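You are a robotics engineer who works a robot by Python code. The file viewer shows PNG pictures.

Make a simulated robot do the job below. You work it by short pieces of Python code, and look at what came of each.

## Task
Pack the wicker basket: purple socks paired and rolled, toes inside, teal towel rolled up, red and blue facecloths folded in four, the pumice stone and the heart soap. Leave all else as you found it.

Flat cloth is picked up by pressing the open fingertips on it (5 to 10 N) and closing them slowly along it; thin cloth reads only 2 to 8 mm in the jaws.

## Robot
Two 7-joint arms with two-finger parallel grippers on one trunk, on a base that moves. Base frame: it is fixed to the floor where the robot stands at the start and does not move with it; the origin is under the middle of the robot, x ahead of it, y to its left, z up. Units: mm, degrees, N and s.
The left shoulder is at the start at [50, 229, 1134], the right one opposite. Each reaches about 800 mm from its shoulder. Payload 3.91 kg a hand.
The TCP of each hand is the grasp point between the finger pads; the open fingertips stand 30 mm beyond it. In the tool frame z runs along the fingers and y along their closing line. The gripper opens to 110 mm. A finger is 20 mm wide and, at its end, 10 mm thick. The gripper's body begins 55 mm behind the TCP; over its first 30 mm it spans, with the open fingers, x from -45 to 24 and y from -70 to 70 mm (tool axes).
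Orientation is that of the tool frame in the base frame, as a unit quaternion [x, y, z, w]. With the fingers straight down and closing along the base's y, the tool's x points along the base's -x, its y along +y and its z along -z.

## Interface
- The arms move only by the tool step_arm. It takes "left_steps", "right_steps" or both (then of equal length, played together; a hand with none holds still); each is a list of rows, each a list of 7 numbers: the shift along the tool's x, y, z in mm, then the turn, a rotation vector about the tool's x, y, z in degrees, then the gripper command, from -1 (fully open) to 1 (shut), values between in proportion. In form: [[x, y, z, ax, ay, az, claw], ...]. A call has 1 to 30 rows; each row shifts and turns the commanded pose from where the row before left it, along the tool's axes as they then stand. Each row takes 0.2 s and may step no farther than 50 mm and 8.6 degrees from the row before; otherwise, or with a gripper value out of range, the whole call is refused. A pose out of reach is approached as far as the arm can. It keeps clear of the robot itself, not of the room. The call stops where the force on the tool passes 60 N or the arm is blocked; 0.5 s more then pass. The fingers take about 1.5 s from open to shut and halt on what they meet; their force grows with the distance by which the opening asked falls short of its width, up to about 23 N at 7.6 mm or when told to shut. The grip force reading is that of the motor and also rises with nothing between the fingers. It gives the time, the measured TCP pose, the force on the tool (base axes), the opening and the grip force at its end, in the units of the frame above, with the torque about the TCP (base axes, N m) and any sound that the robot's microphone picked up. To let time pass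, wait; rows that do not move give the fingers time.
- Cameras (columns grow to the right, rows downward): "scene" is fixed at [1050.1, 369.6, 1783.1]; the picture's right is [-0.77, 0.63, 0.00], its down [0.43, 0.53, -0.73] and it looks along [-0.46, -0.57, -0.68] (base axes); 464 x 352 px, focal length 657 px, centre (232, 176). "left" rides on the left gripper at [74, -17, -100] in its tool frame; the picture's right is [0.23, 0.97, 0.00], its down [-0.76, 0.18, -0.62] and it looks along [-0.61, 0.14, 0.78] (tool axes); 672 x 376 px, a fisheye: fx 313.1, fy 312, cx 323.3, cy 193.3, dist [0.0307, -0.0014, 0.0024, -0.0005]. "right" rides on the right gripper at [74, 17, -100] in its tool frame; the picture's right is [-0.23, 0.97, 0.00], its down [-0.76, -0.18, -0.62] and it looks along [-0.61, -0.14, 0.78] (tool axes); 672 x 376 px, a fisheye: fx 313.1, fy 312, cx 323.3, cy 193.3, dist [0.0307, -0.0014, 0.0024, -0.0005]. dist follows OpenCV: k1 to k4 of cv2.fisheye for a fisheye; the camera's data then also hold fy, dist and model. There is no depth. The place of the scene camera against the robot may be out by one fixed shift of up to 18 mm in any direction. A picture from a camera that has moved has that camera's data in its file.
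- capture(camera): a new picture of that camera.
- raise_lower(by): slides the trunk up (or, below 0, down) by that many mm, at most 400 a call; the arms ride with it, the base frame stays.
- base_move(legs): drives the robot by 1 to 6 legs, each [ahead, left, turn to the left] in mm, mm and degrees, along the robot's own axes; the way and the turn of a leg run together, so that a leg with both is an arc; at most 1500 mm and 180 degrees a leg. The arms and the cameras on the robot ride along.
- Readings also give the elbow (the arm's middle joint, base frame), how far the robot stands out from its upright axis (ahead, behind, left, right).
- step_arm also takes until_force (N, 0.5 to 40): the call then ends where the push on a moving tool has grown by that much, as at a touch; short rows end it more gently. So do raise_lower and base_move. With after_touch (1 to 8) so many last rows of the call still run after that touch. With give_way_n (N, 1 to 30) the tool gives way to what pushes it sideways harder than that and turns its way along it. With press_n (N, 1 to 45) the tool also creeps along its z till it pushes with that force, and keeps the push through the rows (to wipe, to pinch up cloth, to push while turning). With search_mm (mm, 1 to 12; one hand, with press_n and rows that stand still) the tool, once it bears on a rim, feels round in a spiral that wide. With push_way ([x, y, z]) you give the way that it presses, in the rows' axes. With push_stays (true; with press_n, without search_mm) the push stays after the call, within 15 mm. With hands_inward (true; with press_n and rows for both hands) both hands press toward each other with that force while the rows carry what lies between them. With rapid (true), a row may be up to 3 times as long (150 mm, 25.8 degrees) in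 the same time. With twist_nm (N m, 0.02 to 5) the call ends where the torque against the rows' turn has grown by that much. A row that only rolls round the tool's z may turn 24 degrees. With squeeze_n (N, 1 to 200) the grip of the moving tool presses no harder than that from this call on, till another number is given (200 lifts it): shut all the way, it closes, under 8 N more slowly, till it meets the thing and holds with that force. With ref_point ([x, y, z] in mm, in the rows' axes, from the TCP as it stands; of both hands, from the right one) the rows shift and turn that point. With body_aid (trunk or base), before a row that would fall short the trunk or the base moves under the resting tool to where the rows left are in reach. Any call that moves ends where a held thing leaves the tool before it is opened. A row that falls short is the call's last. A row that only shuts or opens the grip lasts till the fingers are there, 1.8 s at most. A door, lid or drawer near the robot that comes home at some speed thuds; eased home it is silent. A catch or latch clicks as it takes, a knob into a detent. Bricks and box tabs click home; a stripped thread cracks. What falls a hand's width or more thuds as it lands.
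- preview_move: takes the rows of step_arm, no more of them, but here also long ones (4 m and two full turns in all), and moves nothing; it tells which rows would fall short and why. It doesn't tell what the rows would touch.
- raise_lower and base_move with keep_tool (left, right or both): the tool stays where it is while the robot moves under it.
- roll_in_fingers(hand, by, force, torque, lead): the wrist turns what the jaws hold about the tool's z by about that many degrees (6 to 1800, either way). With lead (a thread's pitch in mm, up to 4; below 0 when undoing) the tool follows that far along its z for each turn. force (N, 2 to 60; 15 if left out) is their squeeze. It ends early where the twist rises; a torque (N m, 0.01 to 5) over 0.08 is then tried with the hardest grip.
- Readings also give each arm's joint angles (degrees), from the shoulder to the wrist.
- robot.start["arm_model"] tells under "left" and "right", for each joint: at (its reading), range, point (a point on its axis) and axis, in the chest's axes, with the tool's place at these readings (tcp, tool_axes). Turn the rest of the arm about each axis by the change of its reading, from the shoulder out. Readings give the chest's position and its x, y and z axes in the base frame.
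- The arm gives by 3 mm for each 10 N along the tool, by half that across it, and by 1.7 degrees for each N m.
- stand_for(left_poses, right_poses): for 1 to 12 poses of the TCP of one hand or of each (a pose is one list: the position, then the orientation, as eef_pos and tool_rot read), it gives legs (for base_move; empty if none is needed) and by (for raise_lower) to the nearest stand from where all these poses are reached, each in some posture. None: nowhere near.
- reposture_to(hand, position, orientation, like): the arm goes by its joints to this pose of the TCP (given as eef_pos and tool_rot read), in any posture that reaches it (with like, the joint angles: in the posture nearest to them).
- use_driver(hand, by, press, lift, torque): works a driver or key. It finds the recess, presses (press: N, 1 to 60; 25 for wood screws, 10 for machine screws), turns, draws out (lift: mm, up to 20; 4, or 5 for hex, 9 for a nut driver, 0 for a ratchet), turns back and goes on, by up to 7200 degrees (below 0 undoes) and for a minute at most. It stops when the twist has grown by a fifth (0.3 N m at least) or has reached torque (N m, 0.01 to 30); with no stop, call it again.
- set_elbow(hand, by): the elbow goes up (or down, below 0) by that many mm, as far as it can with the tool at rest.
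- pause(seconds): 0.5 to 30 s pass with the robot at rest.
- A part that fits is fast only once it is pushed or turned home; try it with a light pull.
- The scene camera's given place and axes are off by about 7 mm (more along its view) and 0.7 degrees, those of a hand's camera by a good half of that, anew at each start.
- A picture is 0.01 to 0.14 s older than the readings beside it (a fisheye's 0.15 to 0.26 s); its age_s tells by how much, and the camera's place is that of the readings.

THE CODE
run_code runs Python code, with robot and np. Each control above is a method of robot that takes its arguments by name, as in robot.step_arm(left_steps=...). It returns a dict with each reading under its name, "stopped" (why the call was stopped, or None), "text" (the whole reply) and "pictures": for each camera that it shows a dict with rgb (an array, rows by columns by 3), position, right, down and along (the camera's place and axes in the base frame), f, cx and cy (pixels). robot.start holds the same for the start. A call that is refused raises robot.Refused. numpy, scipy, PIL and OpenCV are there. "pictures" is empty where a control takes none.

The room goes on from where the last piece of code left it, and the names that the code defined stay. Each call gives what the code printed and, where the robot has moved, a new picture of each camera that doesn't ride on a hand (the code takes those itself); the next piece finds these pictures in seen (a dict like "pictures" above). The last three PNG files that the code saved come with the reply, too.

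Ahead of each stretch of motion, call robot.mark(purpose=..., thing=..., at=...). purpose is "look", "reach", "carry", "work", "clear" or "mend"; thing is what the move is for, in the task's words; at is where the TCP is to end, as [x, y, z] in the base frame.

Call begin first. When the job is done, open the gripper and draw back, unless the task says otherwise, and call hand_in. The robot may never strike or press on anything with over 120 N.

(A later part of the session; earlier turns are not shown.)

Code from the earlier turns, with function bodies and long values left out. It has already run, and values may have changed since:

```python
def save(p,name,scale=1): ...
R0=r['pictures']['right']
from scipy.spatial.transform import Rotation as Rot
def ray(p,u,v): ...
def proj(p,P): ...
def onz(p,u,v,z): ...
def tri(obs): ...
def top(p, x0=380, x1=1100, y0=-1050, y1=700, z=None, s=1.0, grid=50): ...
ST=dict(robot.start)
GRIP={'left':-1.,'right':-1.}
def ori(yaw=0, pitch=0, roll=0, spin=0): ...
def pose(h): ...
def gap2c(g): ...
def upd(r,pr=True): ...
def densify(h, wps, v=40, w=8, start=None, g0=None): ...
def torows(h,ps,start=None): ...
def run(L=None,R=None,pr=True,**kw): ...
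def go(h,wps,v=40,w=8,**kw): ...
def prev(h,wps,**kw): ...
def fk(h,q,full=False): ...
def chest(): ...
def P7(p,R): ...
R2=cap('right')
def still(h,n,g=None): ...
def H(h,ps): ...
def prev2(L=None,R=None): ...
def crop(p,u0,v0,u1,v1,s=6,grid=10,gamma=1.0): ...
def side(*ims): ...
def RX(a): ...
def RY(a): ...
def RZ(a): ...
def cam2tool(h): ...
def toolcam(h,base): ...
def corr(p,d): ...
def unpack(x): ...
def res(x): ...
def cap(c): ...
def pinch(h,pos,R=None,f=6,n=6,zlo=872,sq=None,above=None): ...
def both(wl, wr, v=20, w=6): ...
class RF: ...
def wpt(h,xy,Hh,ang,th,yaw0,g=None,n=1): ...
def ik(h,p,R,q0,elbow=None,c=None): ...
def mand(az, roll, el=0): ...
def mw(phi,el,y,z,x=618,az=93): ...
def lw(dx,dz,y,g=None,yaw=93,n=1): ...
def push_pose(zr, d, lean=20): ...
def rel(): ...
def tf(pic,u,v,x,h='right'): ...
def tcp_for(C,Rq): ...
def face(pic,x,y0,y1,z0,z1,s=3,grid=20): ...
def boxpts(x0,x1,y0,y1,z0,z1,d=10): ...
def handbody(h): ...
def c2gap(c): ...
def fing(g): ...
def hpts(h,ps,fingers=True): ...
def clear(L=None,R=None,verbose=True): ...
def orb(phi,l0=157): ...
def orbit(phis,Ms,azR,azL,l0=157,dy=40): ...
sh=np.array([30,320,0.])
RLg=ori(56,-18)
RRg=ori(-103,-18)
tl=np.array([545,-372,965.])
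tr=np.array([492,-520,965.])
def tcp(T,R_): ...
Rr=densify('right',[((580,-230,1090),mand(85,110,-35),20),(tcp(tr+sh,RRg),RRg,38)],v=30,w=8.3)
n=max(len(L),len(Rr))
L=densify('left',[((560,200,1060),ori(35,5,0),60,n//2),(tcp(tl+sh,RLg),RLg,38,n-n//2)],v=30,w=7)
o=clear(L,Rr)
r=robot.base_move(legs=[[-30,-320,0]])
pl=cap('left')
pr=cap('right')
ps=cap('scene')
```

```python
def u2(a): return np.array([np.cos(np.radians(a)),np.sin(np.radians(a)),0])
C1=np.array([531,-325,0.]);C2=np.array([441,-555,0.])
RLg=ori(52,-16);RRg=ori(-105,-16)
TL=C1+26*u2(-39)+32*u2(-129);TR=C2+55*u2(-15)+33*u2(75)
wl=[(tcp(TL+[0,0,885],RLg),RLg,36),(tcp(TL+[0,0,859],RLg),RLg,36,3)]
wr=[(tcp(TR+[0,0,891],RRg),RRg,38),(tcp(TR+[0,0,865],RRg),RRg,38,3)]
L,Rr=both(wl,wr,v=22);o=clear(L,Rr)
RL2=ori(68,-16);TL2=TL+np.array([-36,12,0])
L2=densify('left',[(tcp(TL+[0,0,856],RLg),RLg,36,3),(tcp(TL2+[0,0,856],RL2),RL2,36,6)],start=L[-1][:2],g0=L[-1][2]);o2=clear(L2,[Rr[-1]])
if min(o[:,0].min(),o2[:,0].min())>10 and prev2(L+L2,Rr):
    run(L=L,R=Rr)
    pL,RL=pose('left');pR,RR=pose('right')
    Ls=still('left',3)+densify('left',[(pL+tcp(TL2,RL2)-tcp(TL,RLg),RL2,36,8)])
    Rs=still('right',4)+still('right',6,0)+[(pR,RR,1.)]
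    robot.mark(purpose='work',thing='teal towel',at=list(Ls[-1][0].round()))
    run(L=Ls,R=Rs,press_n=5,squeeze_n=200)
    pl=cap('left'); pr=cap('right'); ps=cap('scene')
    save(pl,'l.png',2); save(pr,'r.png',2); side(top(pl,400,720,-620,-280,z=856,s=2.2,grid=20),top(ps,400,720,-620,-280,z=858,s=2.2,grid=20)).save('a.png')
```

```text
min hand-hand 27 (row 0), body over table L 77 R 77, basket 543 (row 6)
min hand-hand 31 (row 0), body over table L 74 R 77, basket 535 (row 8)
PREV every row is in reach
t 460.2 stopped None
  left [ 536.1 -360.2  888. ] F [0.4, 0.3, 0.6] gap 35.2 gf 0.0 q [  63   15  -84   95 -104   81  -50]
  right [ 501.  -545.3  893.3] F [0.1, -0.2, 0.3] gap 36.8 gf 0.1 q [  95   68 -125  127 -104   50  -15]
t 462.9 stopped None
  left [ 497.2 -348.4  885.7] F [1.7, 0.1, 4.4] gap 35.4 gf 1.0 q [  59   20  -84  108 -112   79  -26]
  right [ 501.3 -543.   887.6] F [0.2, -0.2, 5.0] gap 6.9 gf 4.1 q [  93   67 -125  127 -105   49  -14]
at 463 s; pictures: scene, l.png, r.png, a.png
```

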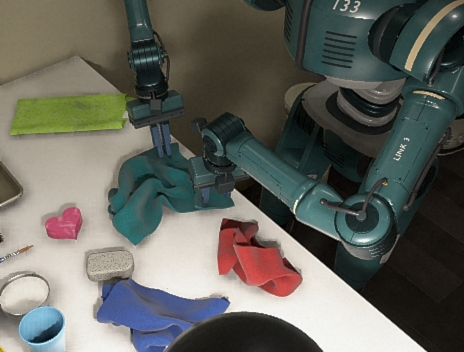

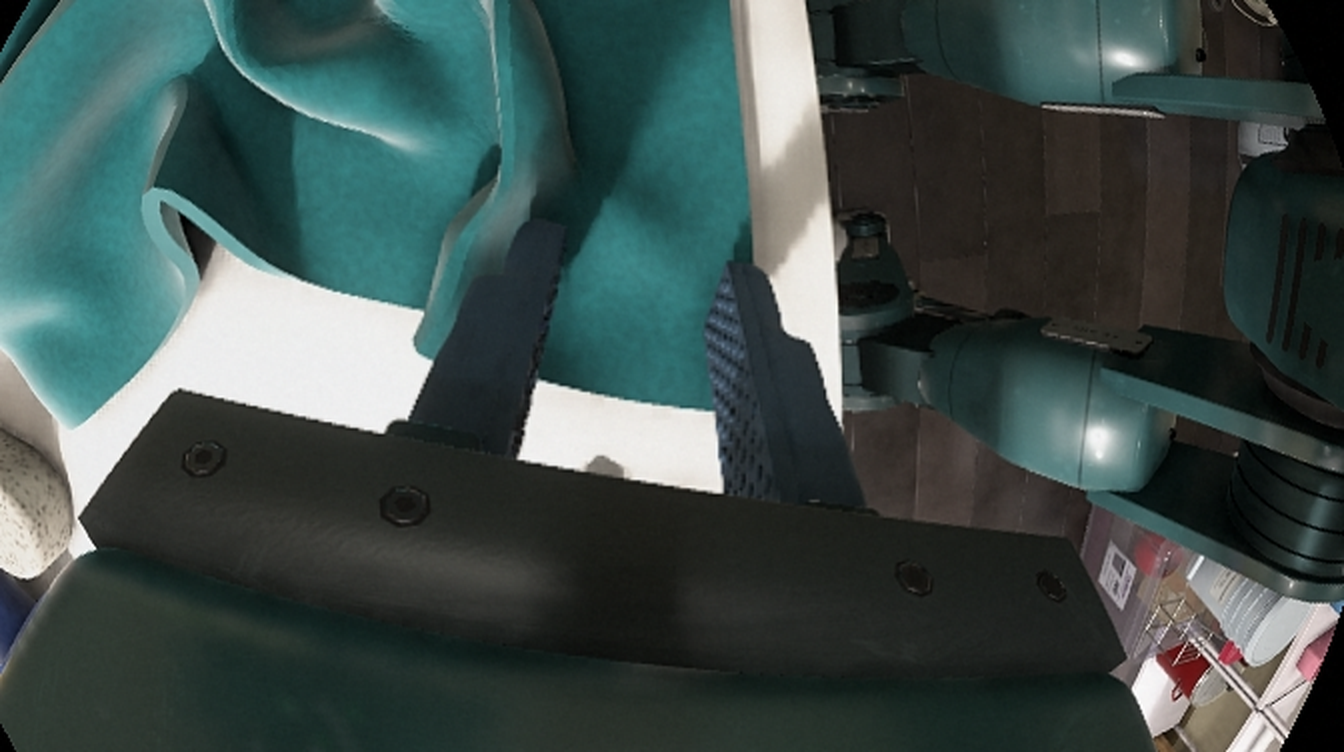

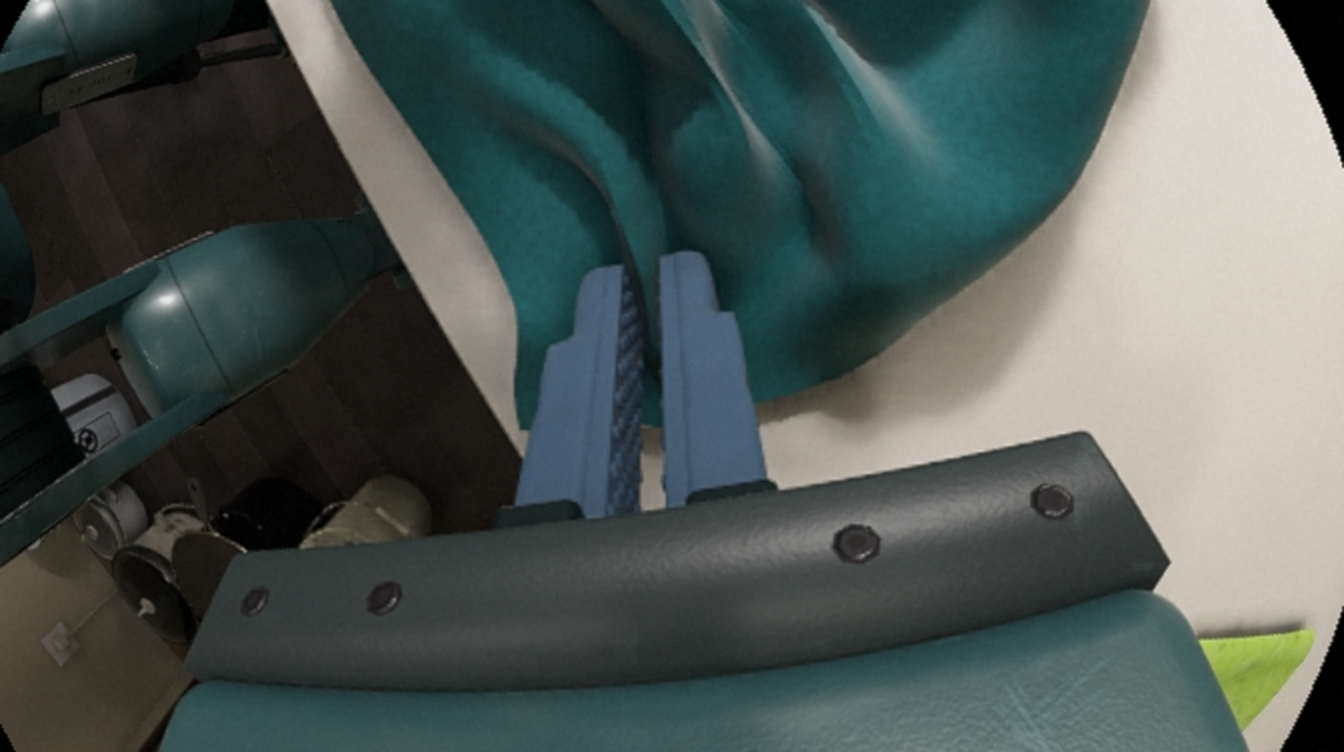

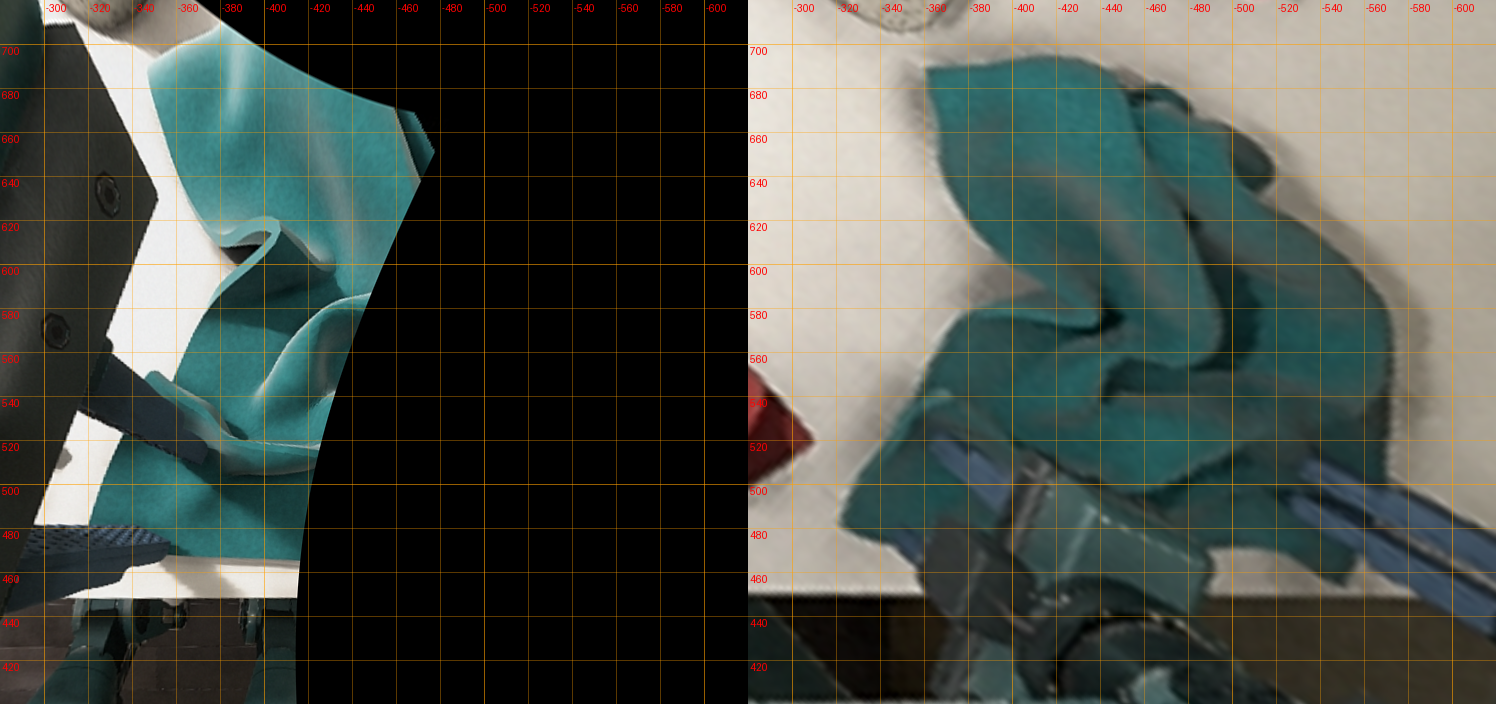

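```python
pL,RL=pose('left')
RL3=ori(60,-16);T3=np.array([523,-374,884.])
L=densify('left',[(pL+[2,0,18],RL,38,2),(tcp(T3,RL3),RL3,42,3)],v=20);o=clear(L,None)
robot.mark(purpose='reach',thing='teal towel',at=list(tcp(T3-[0,0,25],RL3).round()))
if o[:,0].min()>10 and prev2(L): run(L=L,R=still('right',1,0))
pl=cap('left'); save(pl,'l.png',2); side(top(pl,440,620,-450,-290,z=856,s=4,grid=10),top(pl,440,620,-450,-290,z=872,s=4,grid=10)).save('a.png')
```

```text
min hand-hand 29 (row 4), body over table L 83 R 71, basket 537 (row 0)
PREV every row is in reach
t 464.5 stopped None
  left [ 527.7 -366.7  910.5] F [0.2, 0.5, -0.2] gap 42.6 gf 0.0 q [  64   15  -82   98 -104   82  -39]
  right [ 501.4 -543.   887.6] F [0.0, -0.1, 5.0] gap 6.9 gf 4.0 q [  93   67 -125  127 -105   49  -14]
at 464 s; pictures: scene, l.png, a.png
```

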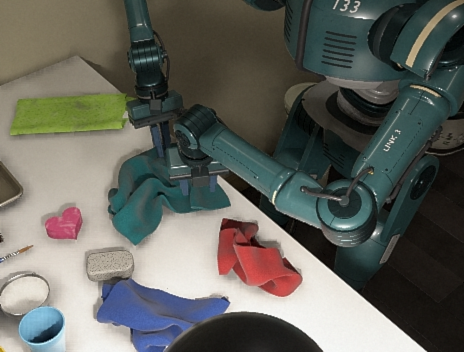

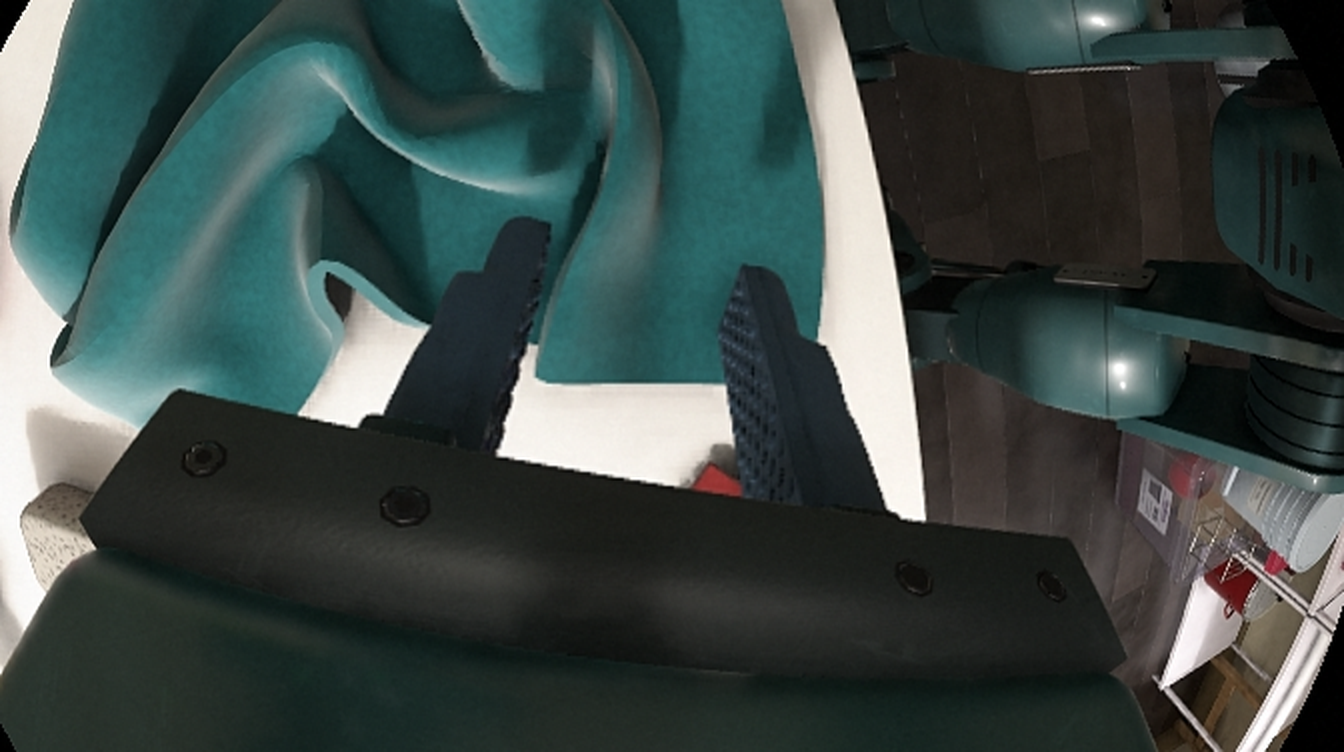

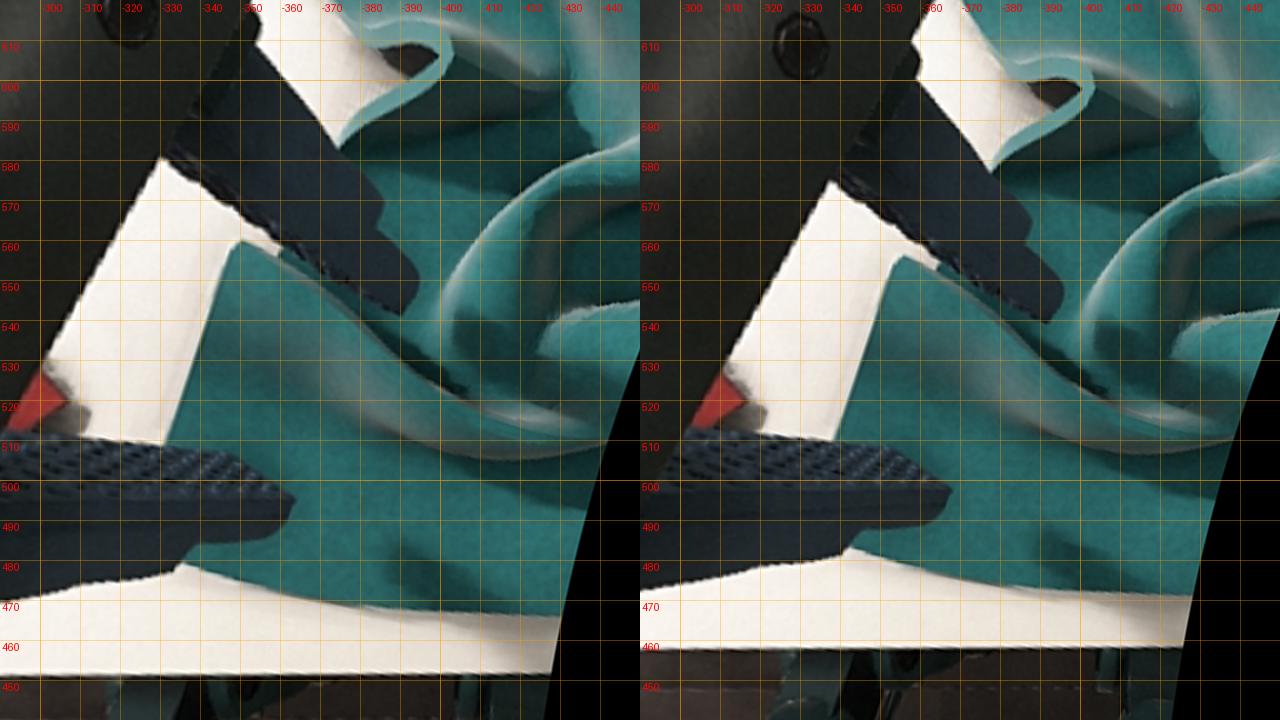

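```python
T4=np.array([531,-372,858.])
RL4=ori(66,-16)
go('left',[(tcp(T4+[0,0,12],RL4),RL4,44,2),(tcp(T4,RL4),RL4,44,2)],v=20,pr=False)
pL,RL=pose('left')
robot.mark(purpose='work',thing='teal towel',at=list((pL+12*u2(-24)).round()))
run(L=still('left',3)+densify('left',[(pL+12*u2(-24),RL4,96,7)]),press_n=5)
pL,RL=pose('left')
T5=np.array([512,-364,884.]);RL5=ori(72,-16)
go('left',[(pL+[0,0,16],RL,96,2),(tcp(T5,RL5),RL5,38,5)],v=20)
pl=cap('left'); save(pl,'l.png',2); top(pl,430,620,-450,-290,z=856,s=4,grid=10).save('a.png')
```

```text
t 467.9 stopped None
  left [ 544.  -370.1  883.9] F [-1.5, 0.9, 5.5] gap 96.4 gf 0.1 q [  62   14  -83   94 -108   79  -36]
  right [ 501.3 -543.   887.6] F [0.1, 0.1, 4.8] gap 6.9 gf 3.6 q [  93   67 -125  127 -105   49  -14]
t 469.8 stopped None
  left [ 515.4 -356.5  910.3] F [0.3, 0.0, -0.6] gap 38.4 gf 0.0 q [  62   18  -82  106 -110   81  -23]
  right [ 501.4 -543.   887.6] F [0.0, 0.0, 5.0] gap 6.9 gf 4.0 q [  93   67 -125  127 -105   49  -14]
at 470 s; pictures: scene, l.png, a.png
```

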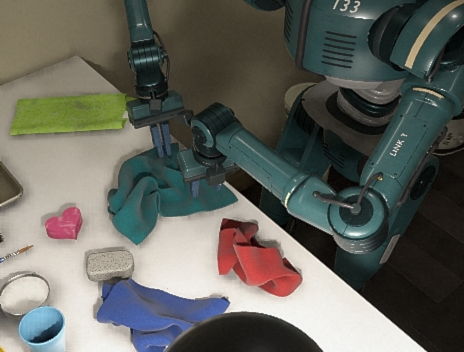

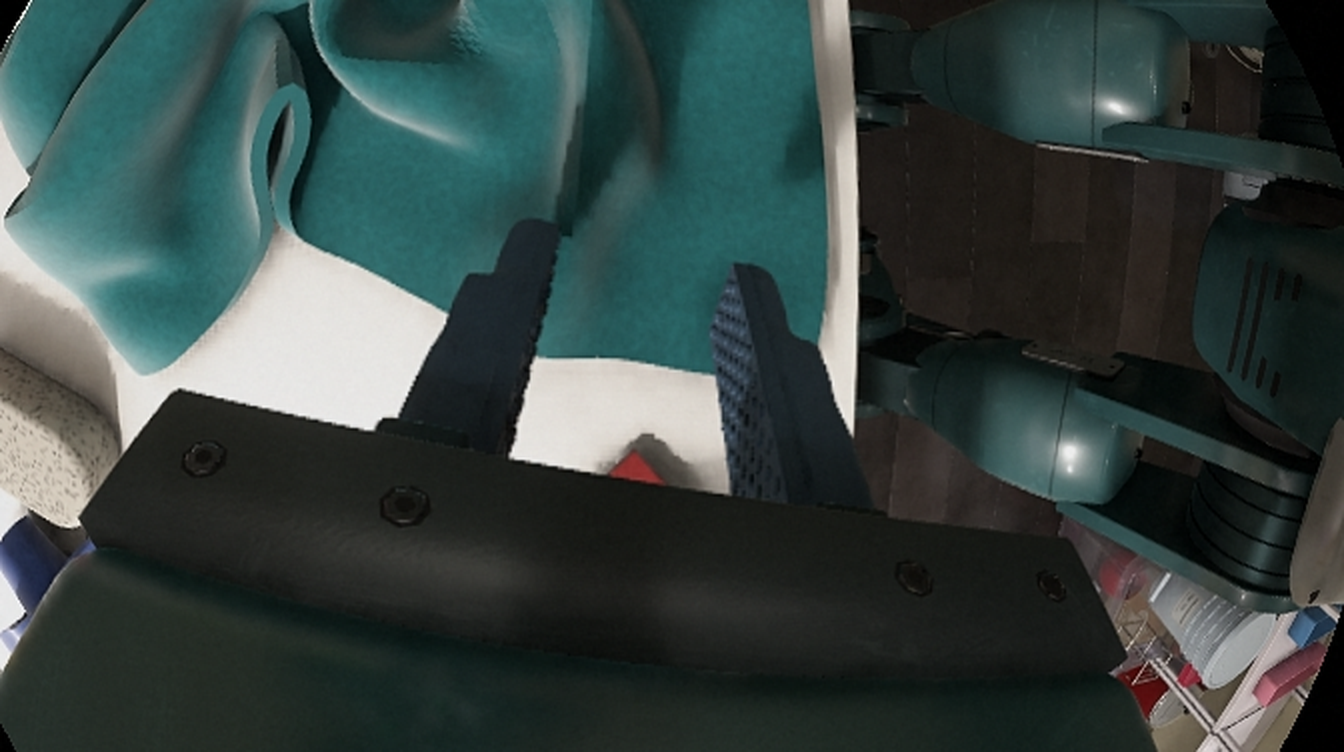

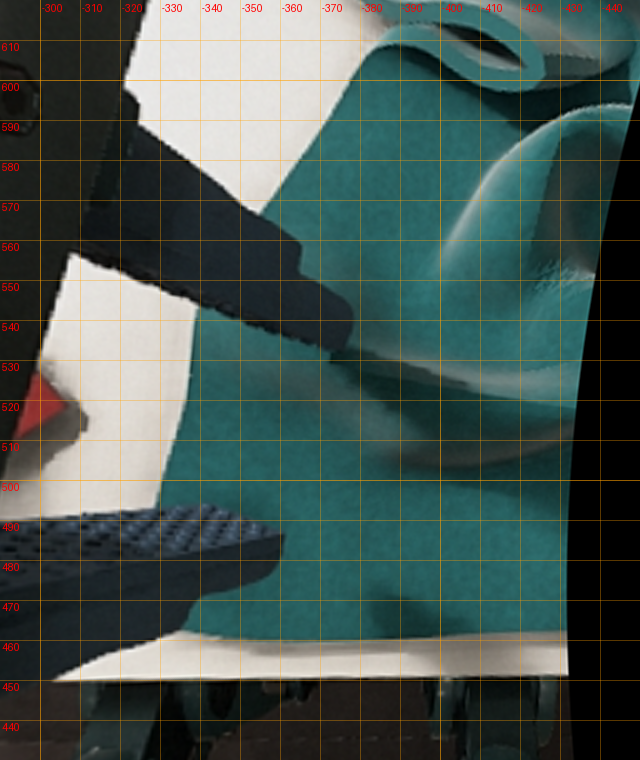

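```python
import inspect
pl=cap('left'); pr_=cap('right'); ps=cap('scene')
save(pl,'l.png',1.5); save(pr_,'r.png',1.5); save(ps,'s.png',2)
print(pose('left'),pose('right'),GRIP)
```

```text
(array([ 515.4, -356.5,  910.3]), Rotation.from_matrix(array([[-2.90213579e-01, -9.53317258e-01, -8.34403030e-02],
                            [-9.15811909e-01,  3.01970240e-01, -2.64768806e-01],
                            [ 2.77605160e-01, -4.23879618e-04, -9.60695163e-01]]))) (array([ 501.4, -543. ,  887.6]), Rotation.from_matrix(array([[ 0.24579086,  0.96640089,  0.07520753],
                            [ 0.92999602, -0.2569839 ,  0.2628054 ],
                            [ 0.2733025 ,  0.00534754, -0.96191328]]))) {'left': 0.3090909090909091, 'right': 1.0}
at 470 s; pictures: l.png, r.png, s.png
```

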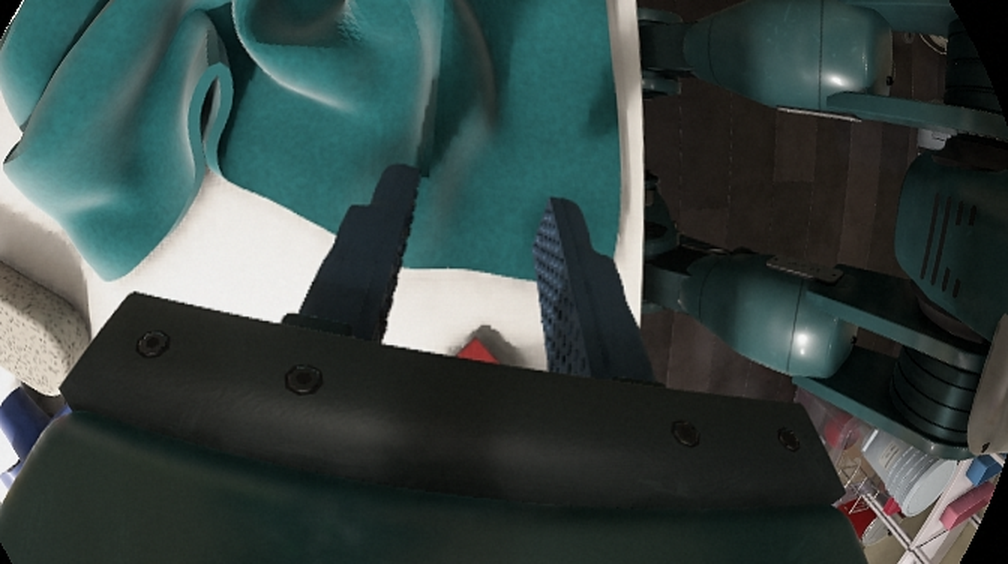

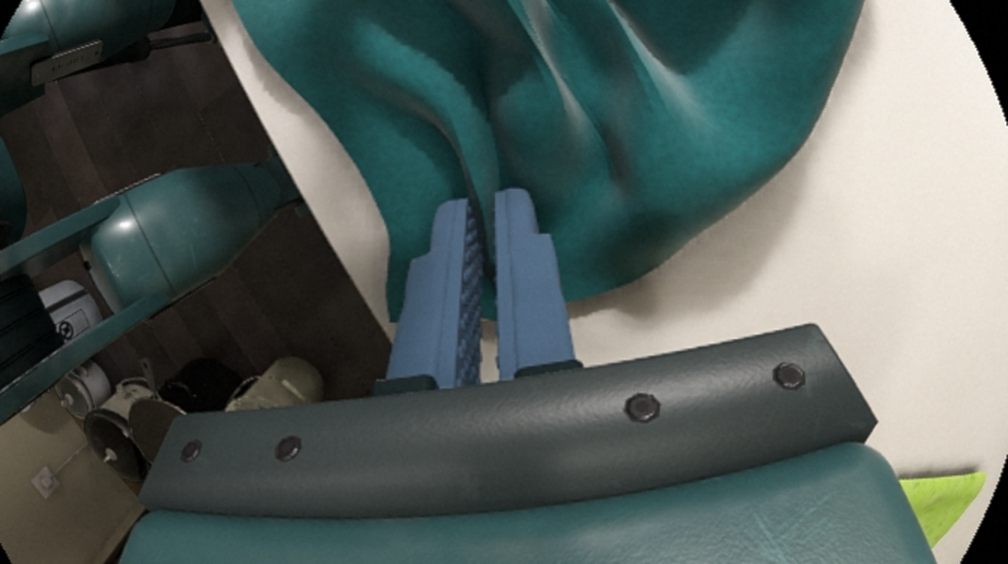

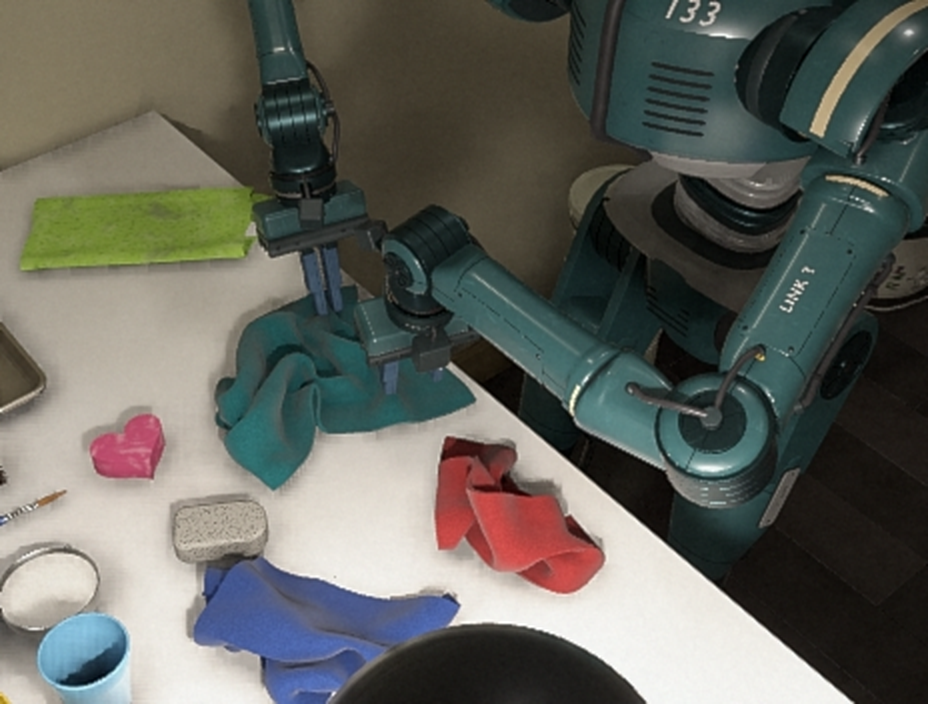

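```python
im=top(pl,430,740,-600,-290,z=857,s=2.5,grid=50); im.save('t.png')
im2=top(pr_,430,740,-620,-310,z=857,s=2.5,grid=50); im2.save('t2.png')
R=ori(79,-16)
P=tcp((515,-365,854),R); print(P)
L=densify('left',[(P+[0,0,10],R,40),(P,R,40)],v=20)
clear(L,None)
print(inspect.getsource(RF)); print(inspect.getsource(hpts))
```

```text
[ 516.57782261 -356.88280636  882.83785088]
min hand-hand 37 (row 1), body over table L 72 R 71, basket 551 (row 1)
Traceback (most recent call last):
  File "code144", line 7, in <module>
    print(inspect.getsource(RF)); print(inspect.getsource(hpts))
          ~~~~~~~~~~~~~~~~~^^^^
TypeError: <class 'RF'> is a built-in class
at 470 s; pictures: t.png, t2.png
```

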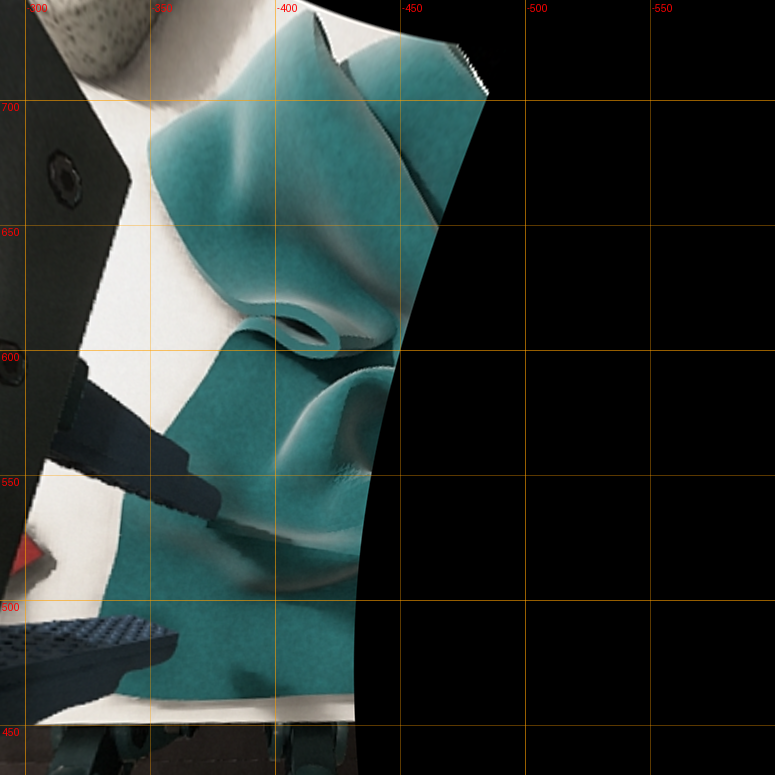

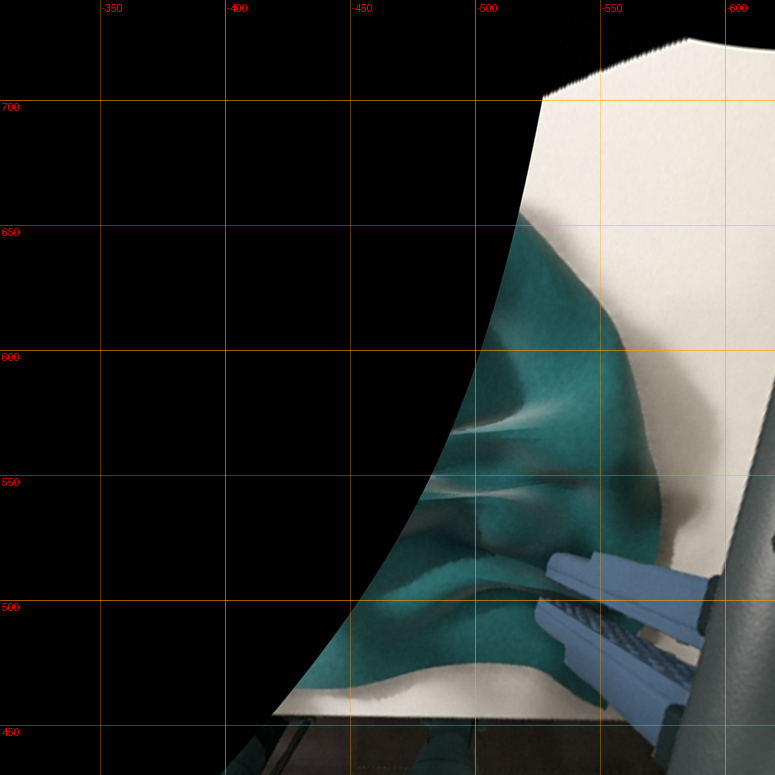

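```python
robot.mark(purpose='reach',thing='teal towel',at=[516,-357,884])
R=ori(79,-16)
P=tcp((516,-365,854),R)
r=go('left',[(P+[0,0,14],R,40)],v=15,w=6)
r=go('left',[(P+[0,0,-3],R,40)],v=5,until_force=3)
r=run(L=still('left',6,0)+[(*pose('left'),1.)]*3,press_n=6)
print(r['text'])
pl=cap('left'); pr_=cap('right')
save(pl,'l.png',1.5); save(pr_,'r.png',1.5)
```

```text
t 470.7 stopped None
  left [ 516.9 -356.5  896.8] F [0.1, 0.1, -0.1] gap 38.4 gf 0.1 q [  60   18  -83  106 -113   80  -17]
  right [ 501.4 -543.   887.6] F [-0.1, 0.0, 5.0] gap 6.9 gf 4.0 q [  93   67 -125  127 -105   49  -14]
t 472.2 stopped stopped in row 4 (left hand): the force on the tool changed by as much as was asked; the commanded pose now lies on the row's line, as far along as the tool got
  left [ 517.6 -356.9  884.8] F [0.4, 0.1, 1.9] gap 38.4 gf 0.0 q [  60   18  -83  104 -114   78  -18]
  right [ 501.3 -542.8  888.1] F [0.5, 0.1, 1.5] gap 6.7 gf 4.0 q [  94   67 -125  127 -105   49  -14]
t 480.1 stopped None
  left [ 518.1 -357.8  884. ] F [0.5, 0.6, 5.1] gap 7.1 gf 3.4 q [  59   18  -84  104 -114   78  -18]
  right [ 501.2 -542.8  888.1] F [0.5, 0.2, 1.6] gap 6.7 gf 3.5 q [  94   67 -125  127 -105   49  -14]
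t: 480.1
left_eef_pos: [518.1, -357.8, 884.0]
left_tool_rot: [-0.628, 0.765, -0.087, -0.109]
left_force: [0.5, 0.6, 5.1]
left_mean force: [0.37, 0.8, 5.88]
left_ft_torque: [-0.06, 0.03, 0.0]
left_finger_gap: 7.1
left_grip_force: 3.4
left_joint angles: [59.4, 18.0, -83.5, 104.1, -114.0, 78.3, -17.7]
left_elbow: [479.2, -10.0, 1058.1]
right_eef_pos: [501.2, -542.8, 888.1]
right_tool_rot: [0.785, 0.603, 0.111, -0.082]
right_force: [0.5, 0.2, 1.6]
right_mean force: [0.46, 0.2, 1.61]
right_ft_torque: [-0.03, 0.04, 0.02]
right_finger_gap: 6.7
right_grip_force: 3.5
right_joint angles: [93.5, 67.2, -124.6, 126.8, -105.0, 49.0, -14.1]
right_elbow: [350.0, -824.1, 1205.9]
left joints allow a turn about the tool's z of: [160.0, -220.0]
trunk travel left (down, up): [-429.0, 74.0]
robot x, y, heading: [165.0, -311.8, -0.4]
stands out: [420.0, 300.0, 360.0, 580.0]
chest position: [166.9, -313.9, 1208.8]
chest axes: [[1.0, -0.006, 0.0004], [0.006, 1.0, -0.0002], [-0.0004, 0.0002, 1.0]]
at 480 s; pictures: scene, l.png, r.png
```

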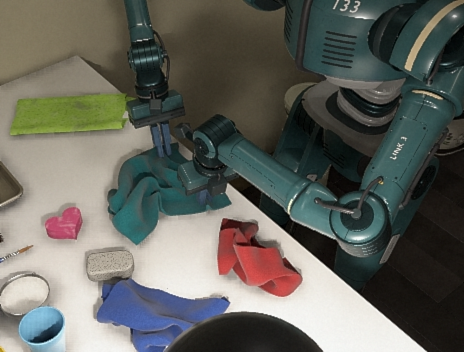

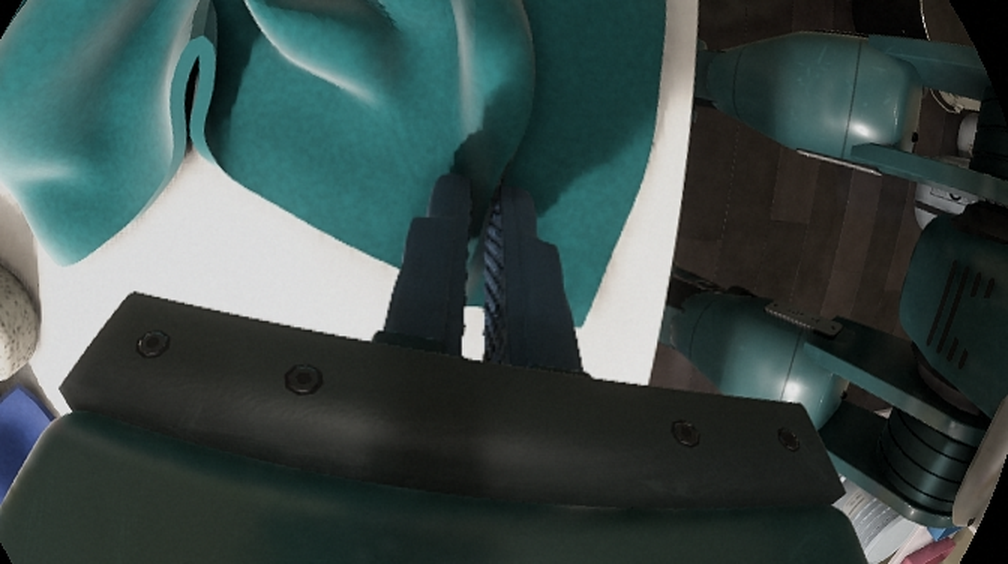

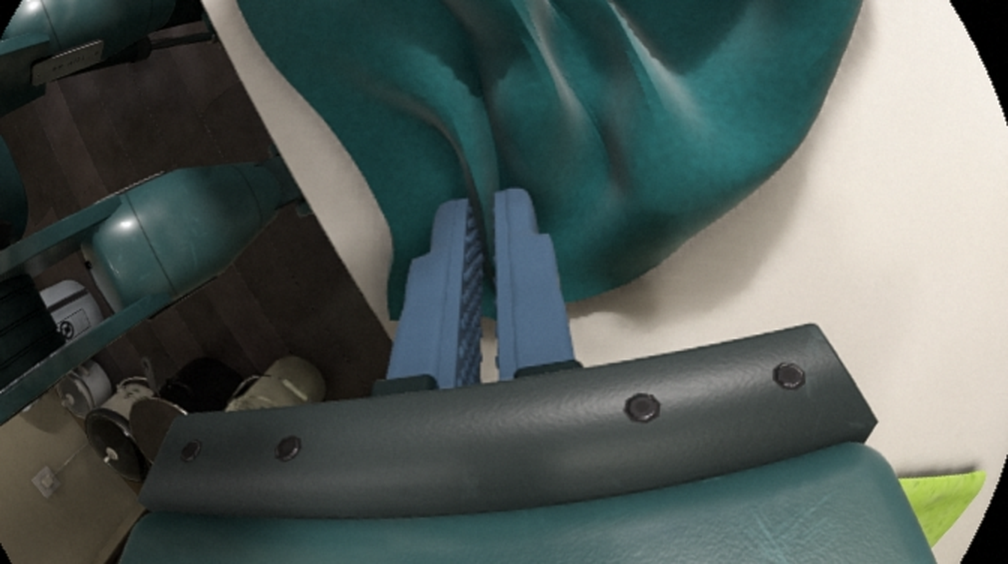

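```python
robot.mark(purpose='work',thing='teal towel',at=[518,-358,885])
r=robot.step_arm(left_steps=[[0,0,0,0,0,0,1.0]],right_steps=[[0,0,0,0,0,0,1.0]],squeeze_n=200);upd(r)
```

```text
t 480.4 stopped None
  left [ 518.1 -357.8  884. ] F [0.4, 0.8, 5.0] gap 7.1 gf 3.0 q [  59   18  -84  104 -114   78  -18]
  right [ 501.2 -542.8  888.1] F [0.4, 0.2, 1.6] gap 6.7 gf 3.2 q [  94   67 -125  127 -105   49  -14]
at 480 s; pictures: scene
```

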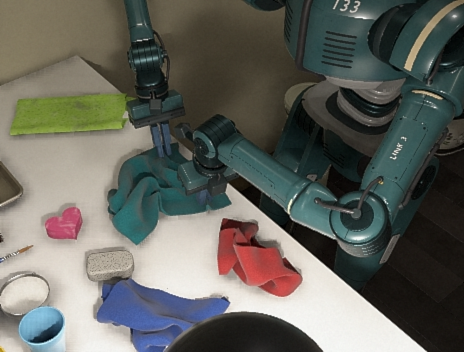

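```python
rows=[[0,0,0,0,0,0,0.84],[0,0,0,0,0,0,1.0],[0,0,0,0,0,0,1.0]]
r=robot.step_arm(left_steps=rows,right_steps=rows,press_n=3);upd(r)
```

```text
t 482.0 stopped None
  left [ 517.9 -357.9  884.2] F [0.6, -0.2, 2.9] gap 4.6 gf 22.8 q [  59   18  -84  104 -114   78  -18]
  right [ 501.  -542.8  887.7] F [0.4, 0.2, 3.0] gap 4.8 gf 14.4 q [  93   67 -125  127 -105   49  -14]
at 482 s; pictures: scene
```

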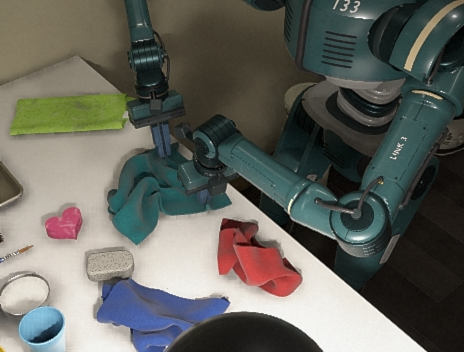

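```python
OFFR=np.array([2,-7,6.])
def W2(x,y,z,half,th=0,lean=15,yaw=0,gap=None,n=None,leanL=None,leanR=None):
    Y=Rot.from_euler('z',yaw,degrees=True);T=Y*Rot.from_euler('y',-th,degrees=True)
    RL=T*ori(90,-(lean if leanL is None else leanL));RR=T*ori(-90,-(lean if leanR is None else leanR))
    c=np.array([x,y,z],float);d=Y.apply([0,half,0])
    a=(tcp(c+d,RL),RL,gap);b=(tcp(c-d+OFFR,RR),RR,gap)
    if n: a+=(n,);b+=(n,)
    return a,b
def B2(ws,v=20,w=6): return both([a for a,b in ws],[b for a,b in ws],v,w)
def tips():
    o={}
    for h in ('left','right'):
        p,R=pose(h);o[h]=p+30*R.apply([0,0,1])-(OFFR if h=='right' else 0)
    print('tips',o['left'].round(1),o['right'].round(1),'dist',np.linalg.norm(o['left']-o['right']).round(1));return o
tips()
L,R=B2([W2(512,-446,900,83,yaw=-3,n=4),W2(525,-440,1000,86),W2(530,-430,1240,88)],v=30)
print(len(L));prev2(L,R);o=clear(L,R)
```

```text
tips [ 516.2 -366.1  855.4] [ 501.3 -527.9  852.8] dist 162.6
17
PREV every row is in reach
min hand-hand 36 (row 3), body over table L 85 R 83, basket 554 (row 0)
at 482 s; pictures: scene
```

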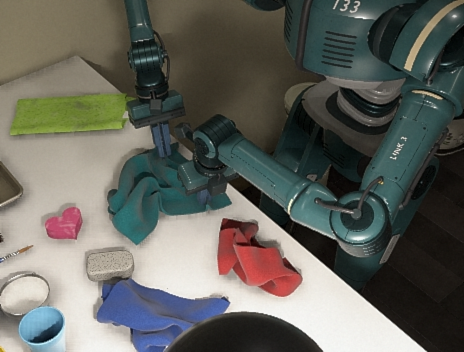

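```python
robot.mark(purpose='carry',thing='teal towel',at=[530,-430,1270])
L,R=B2([W2(512,-446,900,83,yaw=-3,n=4),W2(525,-440,1000,85),W2(530,-430,1240,86)],v=28)
r=run(L,R);tips()
pl=cap('left'); pr_=cap('right'); ps=cap('scene')
save(pl,'l.png',1.3); save(pr_,'r.png',1.3); save(ps,'s.png',2)
```

```text
t 485.9 stopped None
  left [ 529.  -336.6 1267.7] F [0.2, -0.7, -0.8] gap 4.4 gf 23.0 q [109  16 -66  95 -67 100  -1]
  right [ 532.7 -530.5 1274.2] F [0.0, 0.9, -0.3] gap 4.4 gf 23.5 q [134  56 -98 105 -48  99 -35]
tips [ 529.1 -344.4 1238.7] [ 530.6 -515.6 1239.3] dist 171.2
at 486 s; pictures: scene, l.png, r.png, s.png
```

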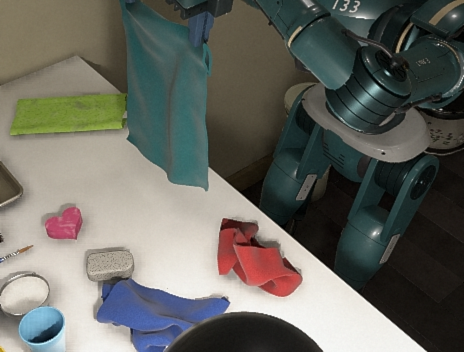

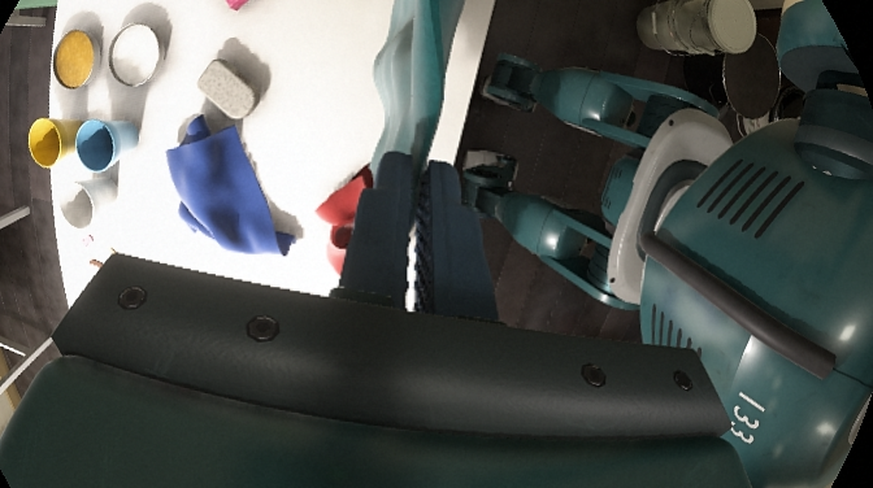

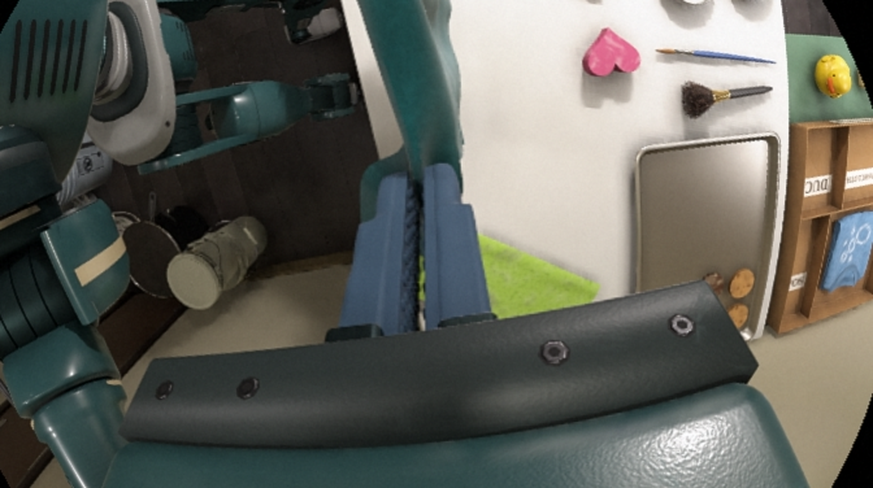

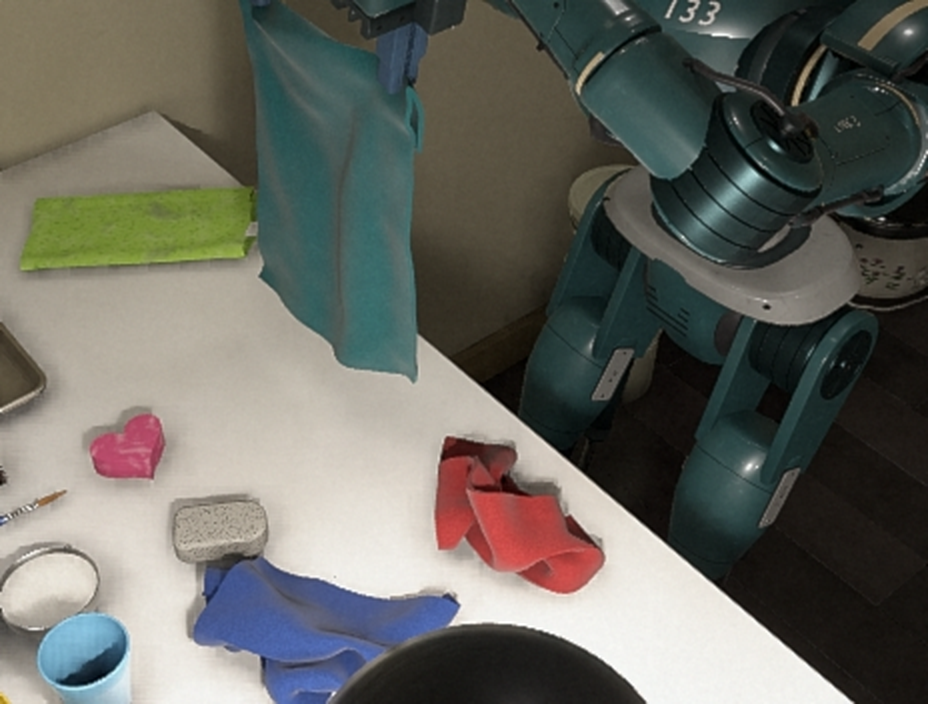

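```python
im=face(ps,530,-620,-260,860,1280,s=2,grid=20);im.save('f.png')
im=top(pl,430,1000,-620,0,z=855,s=1.5);im.save('t.png')
im=top(pr_,430,1000,-900,-350,z=855,s=1.5);im.save('t2.png')
```

```text
at 486 s; pictures: f.png, t.png, t2.png
```

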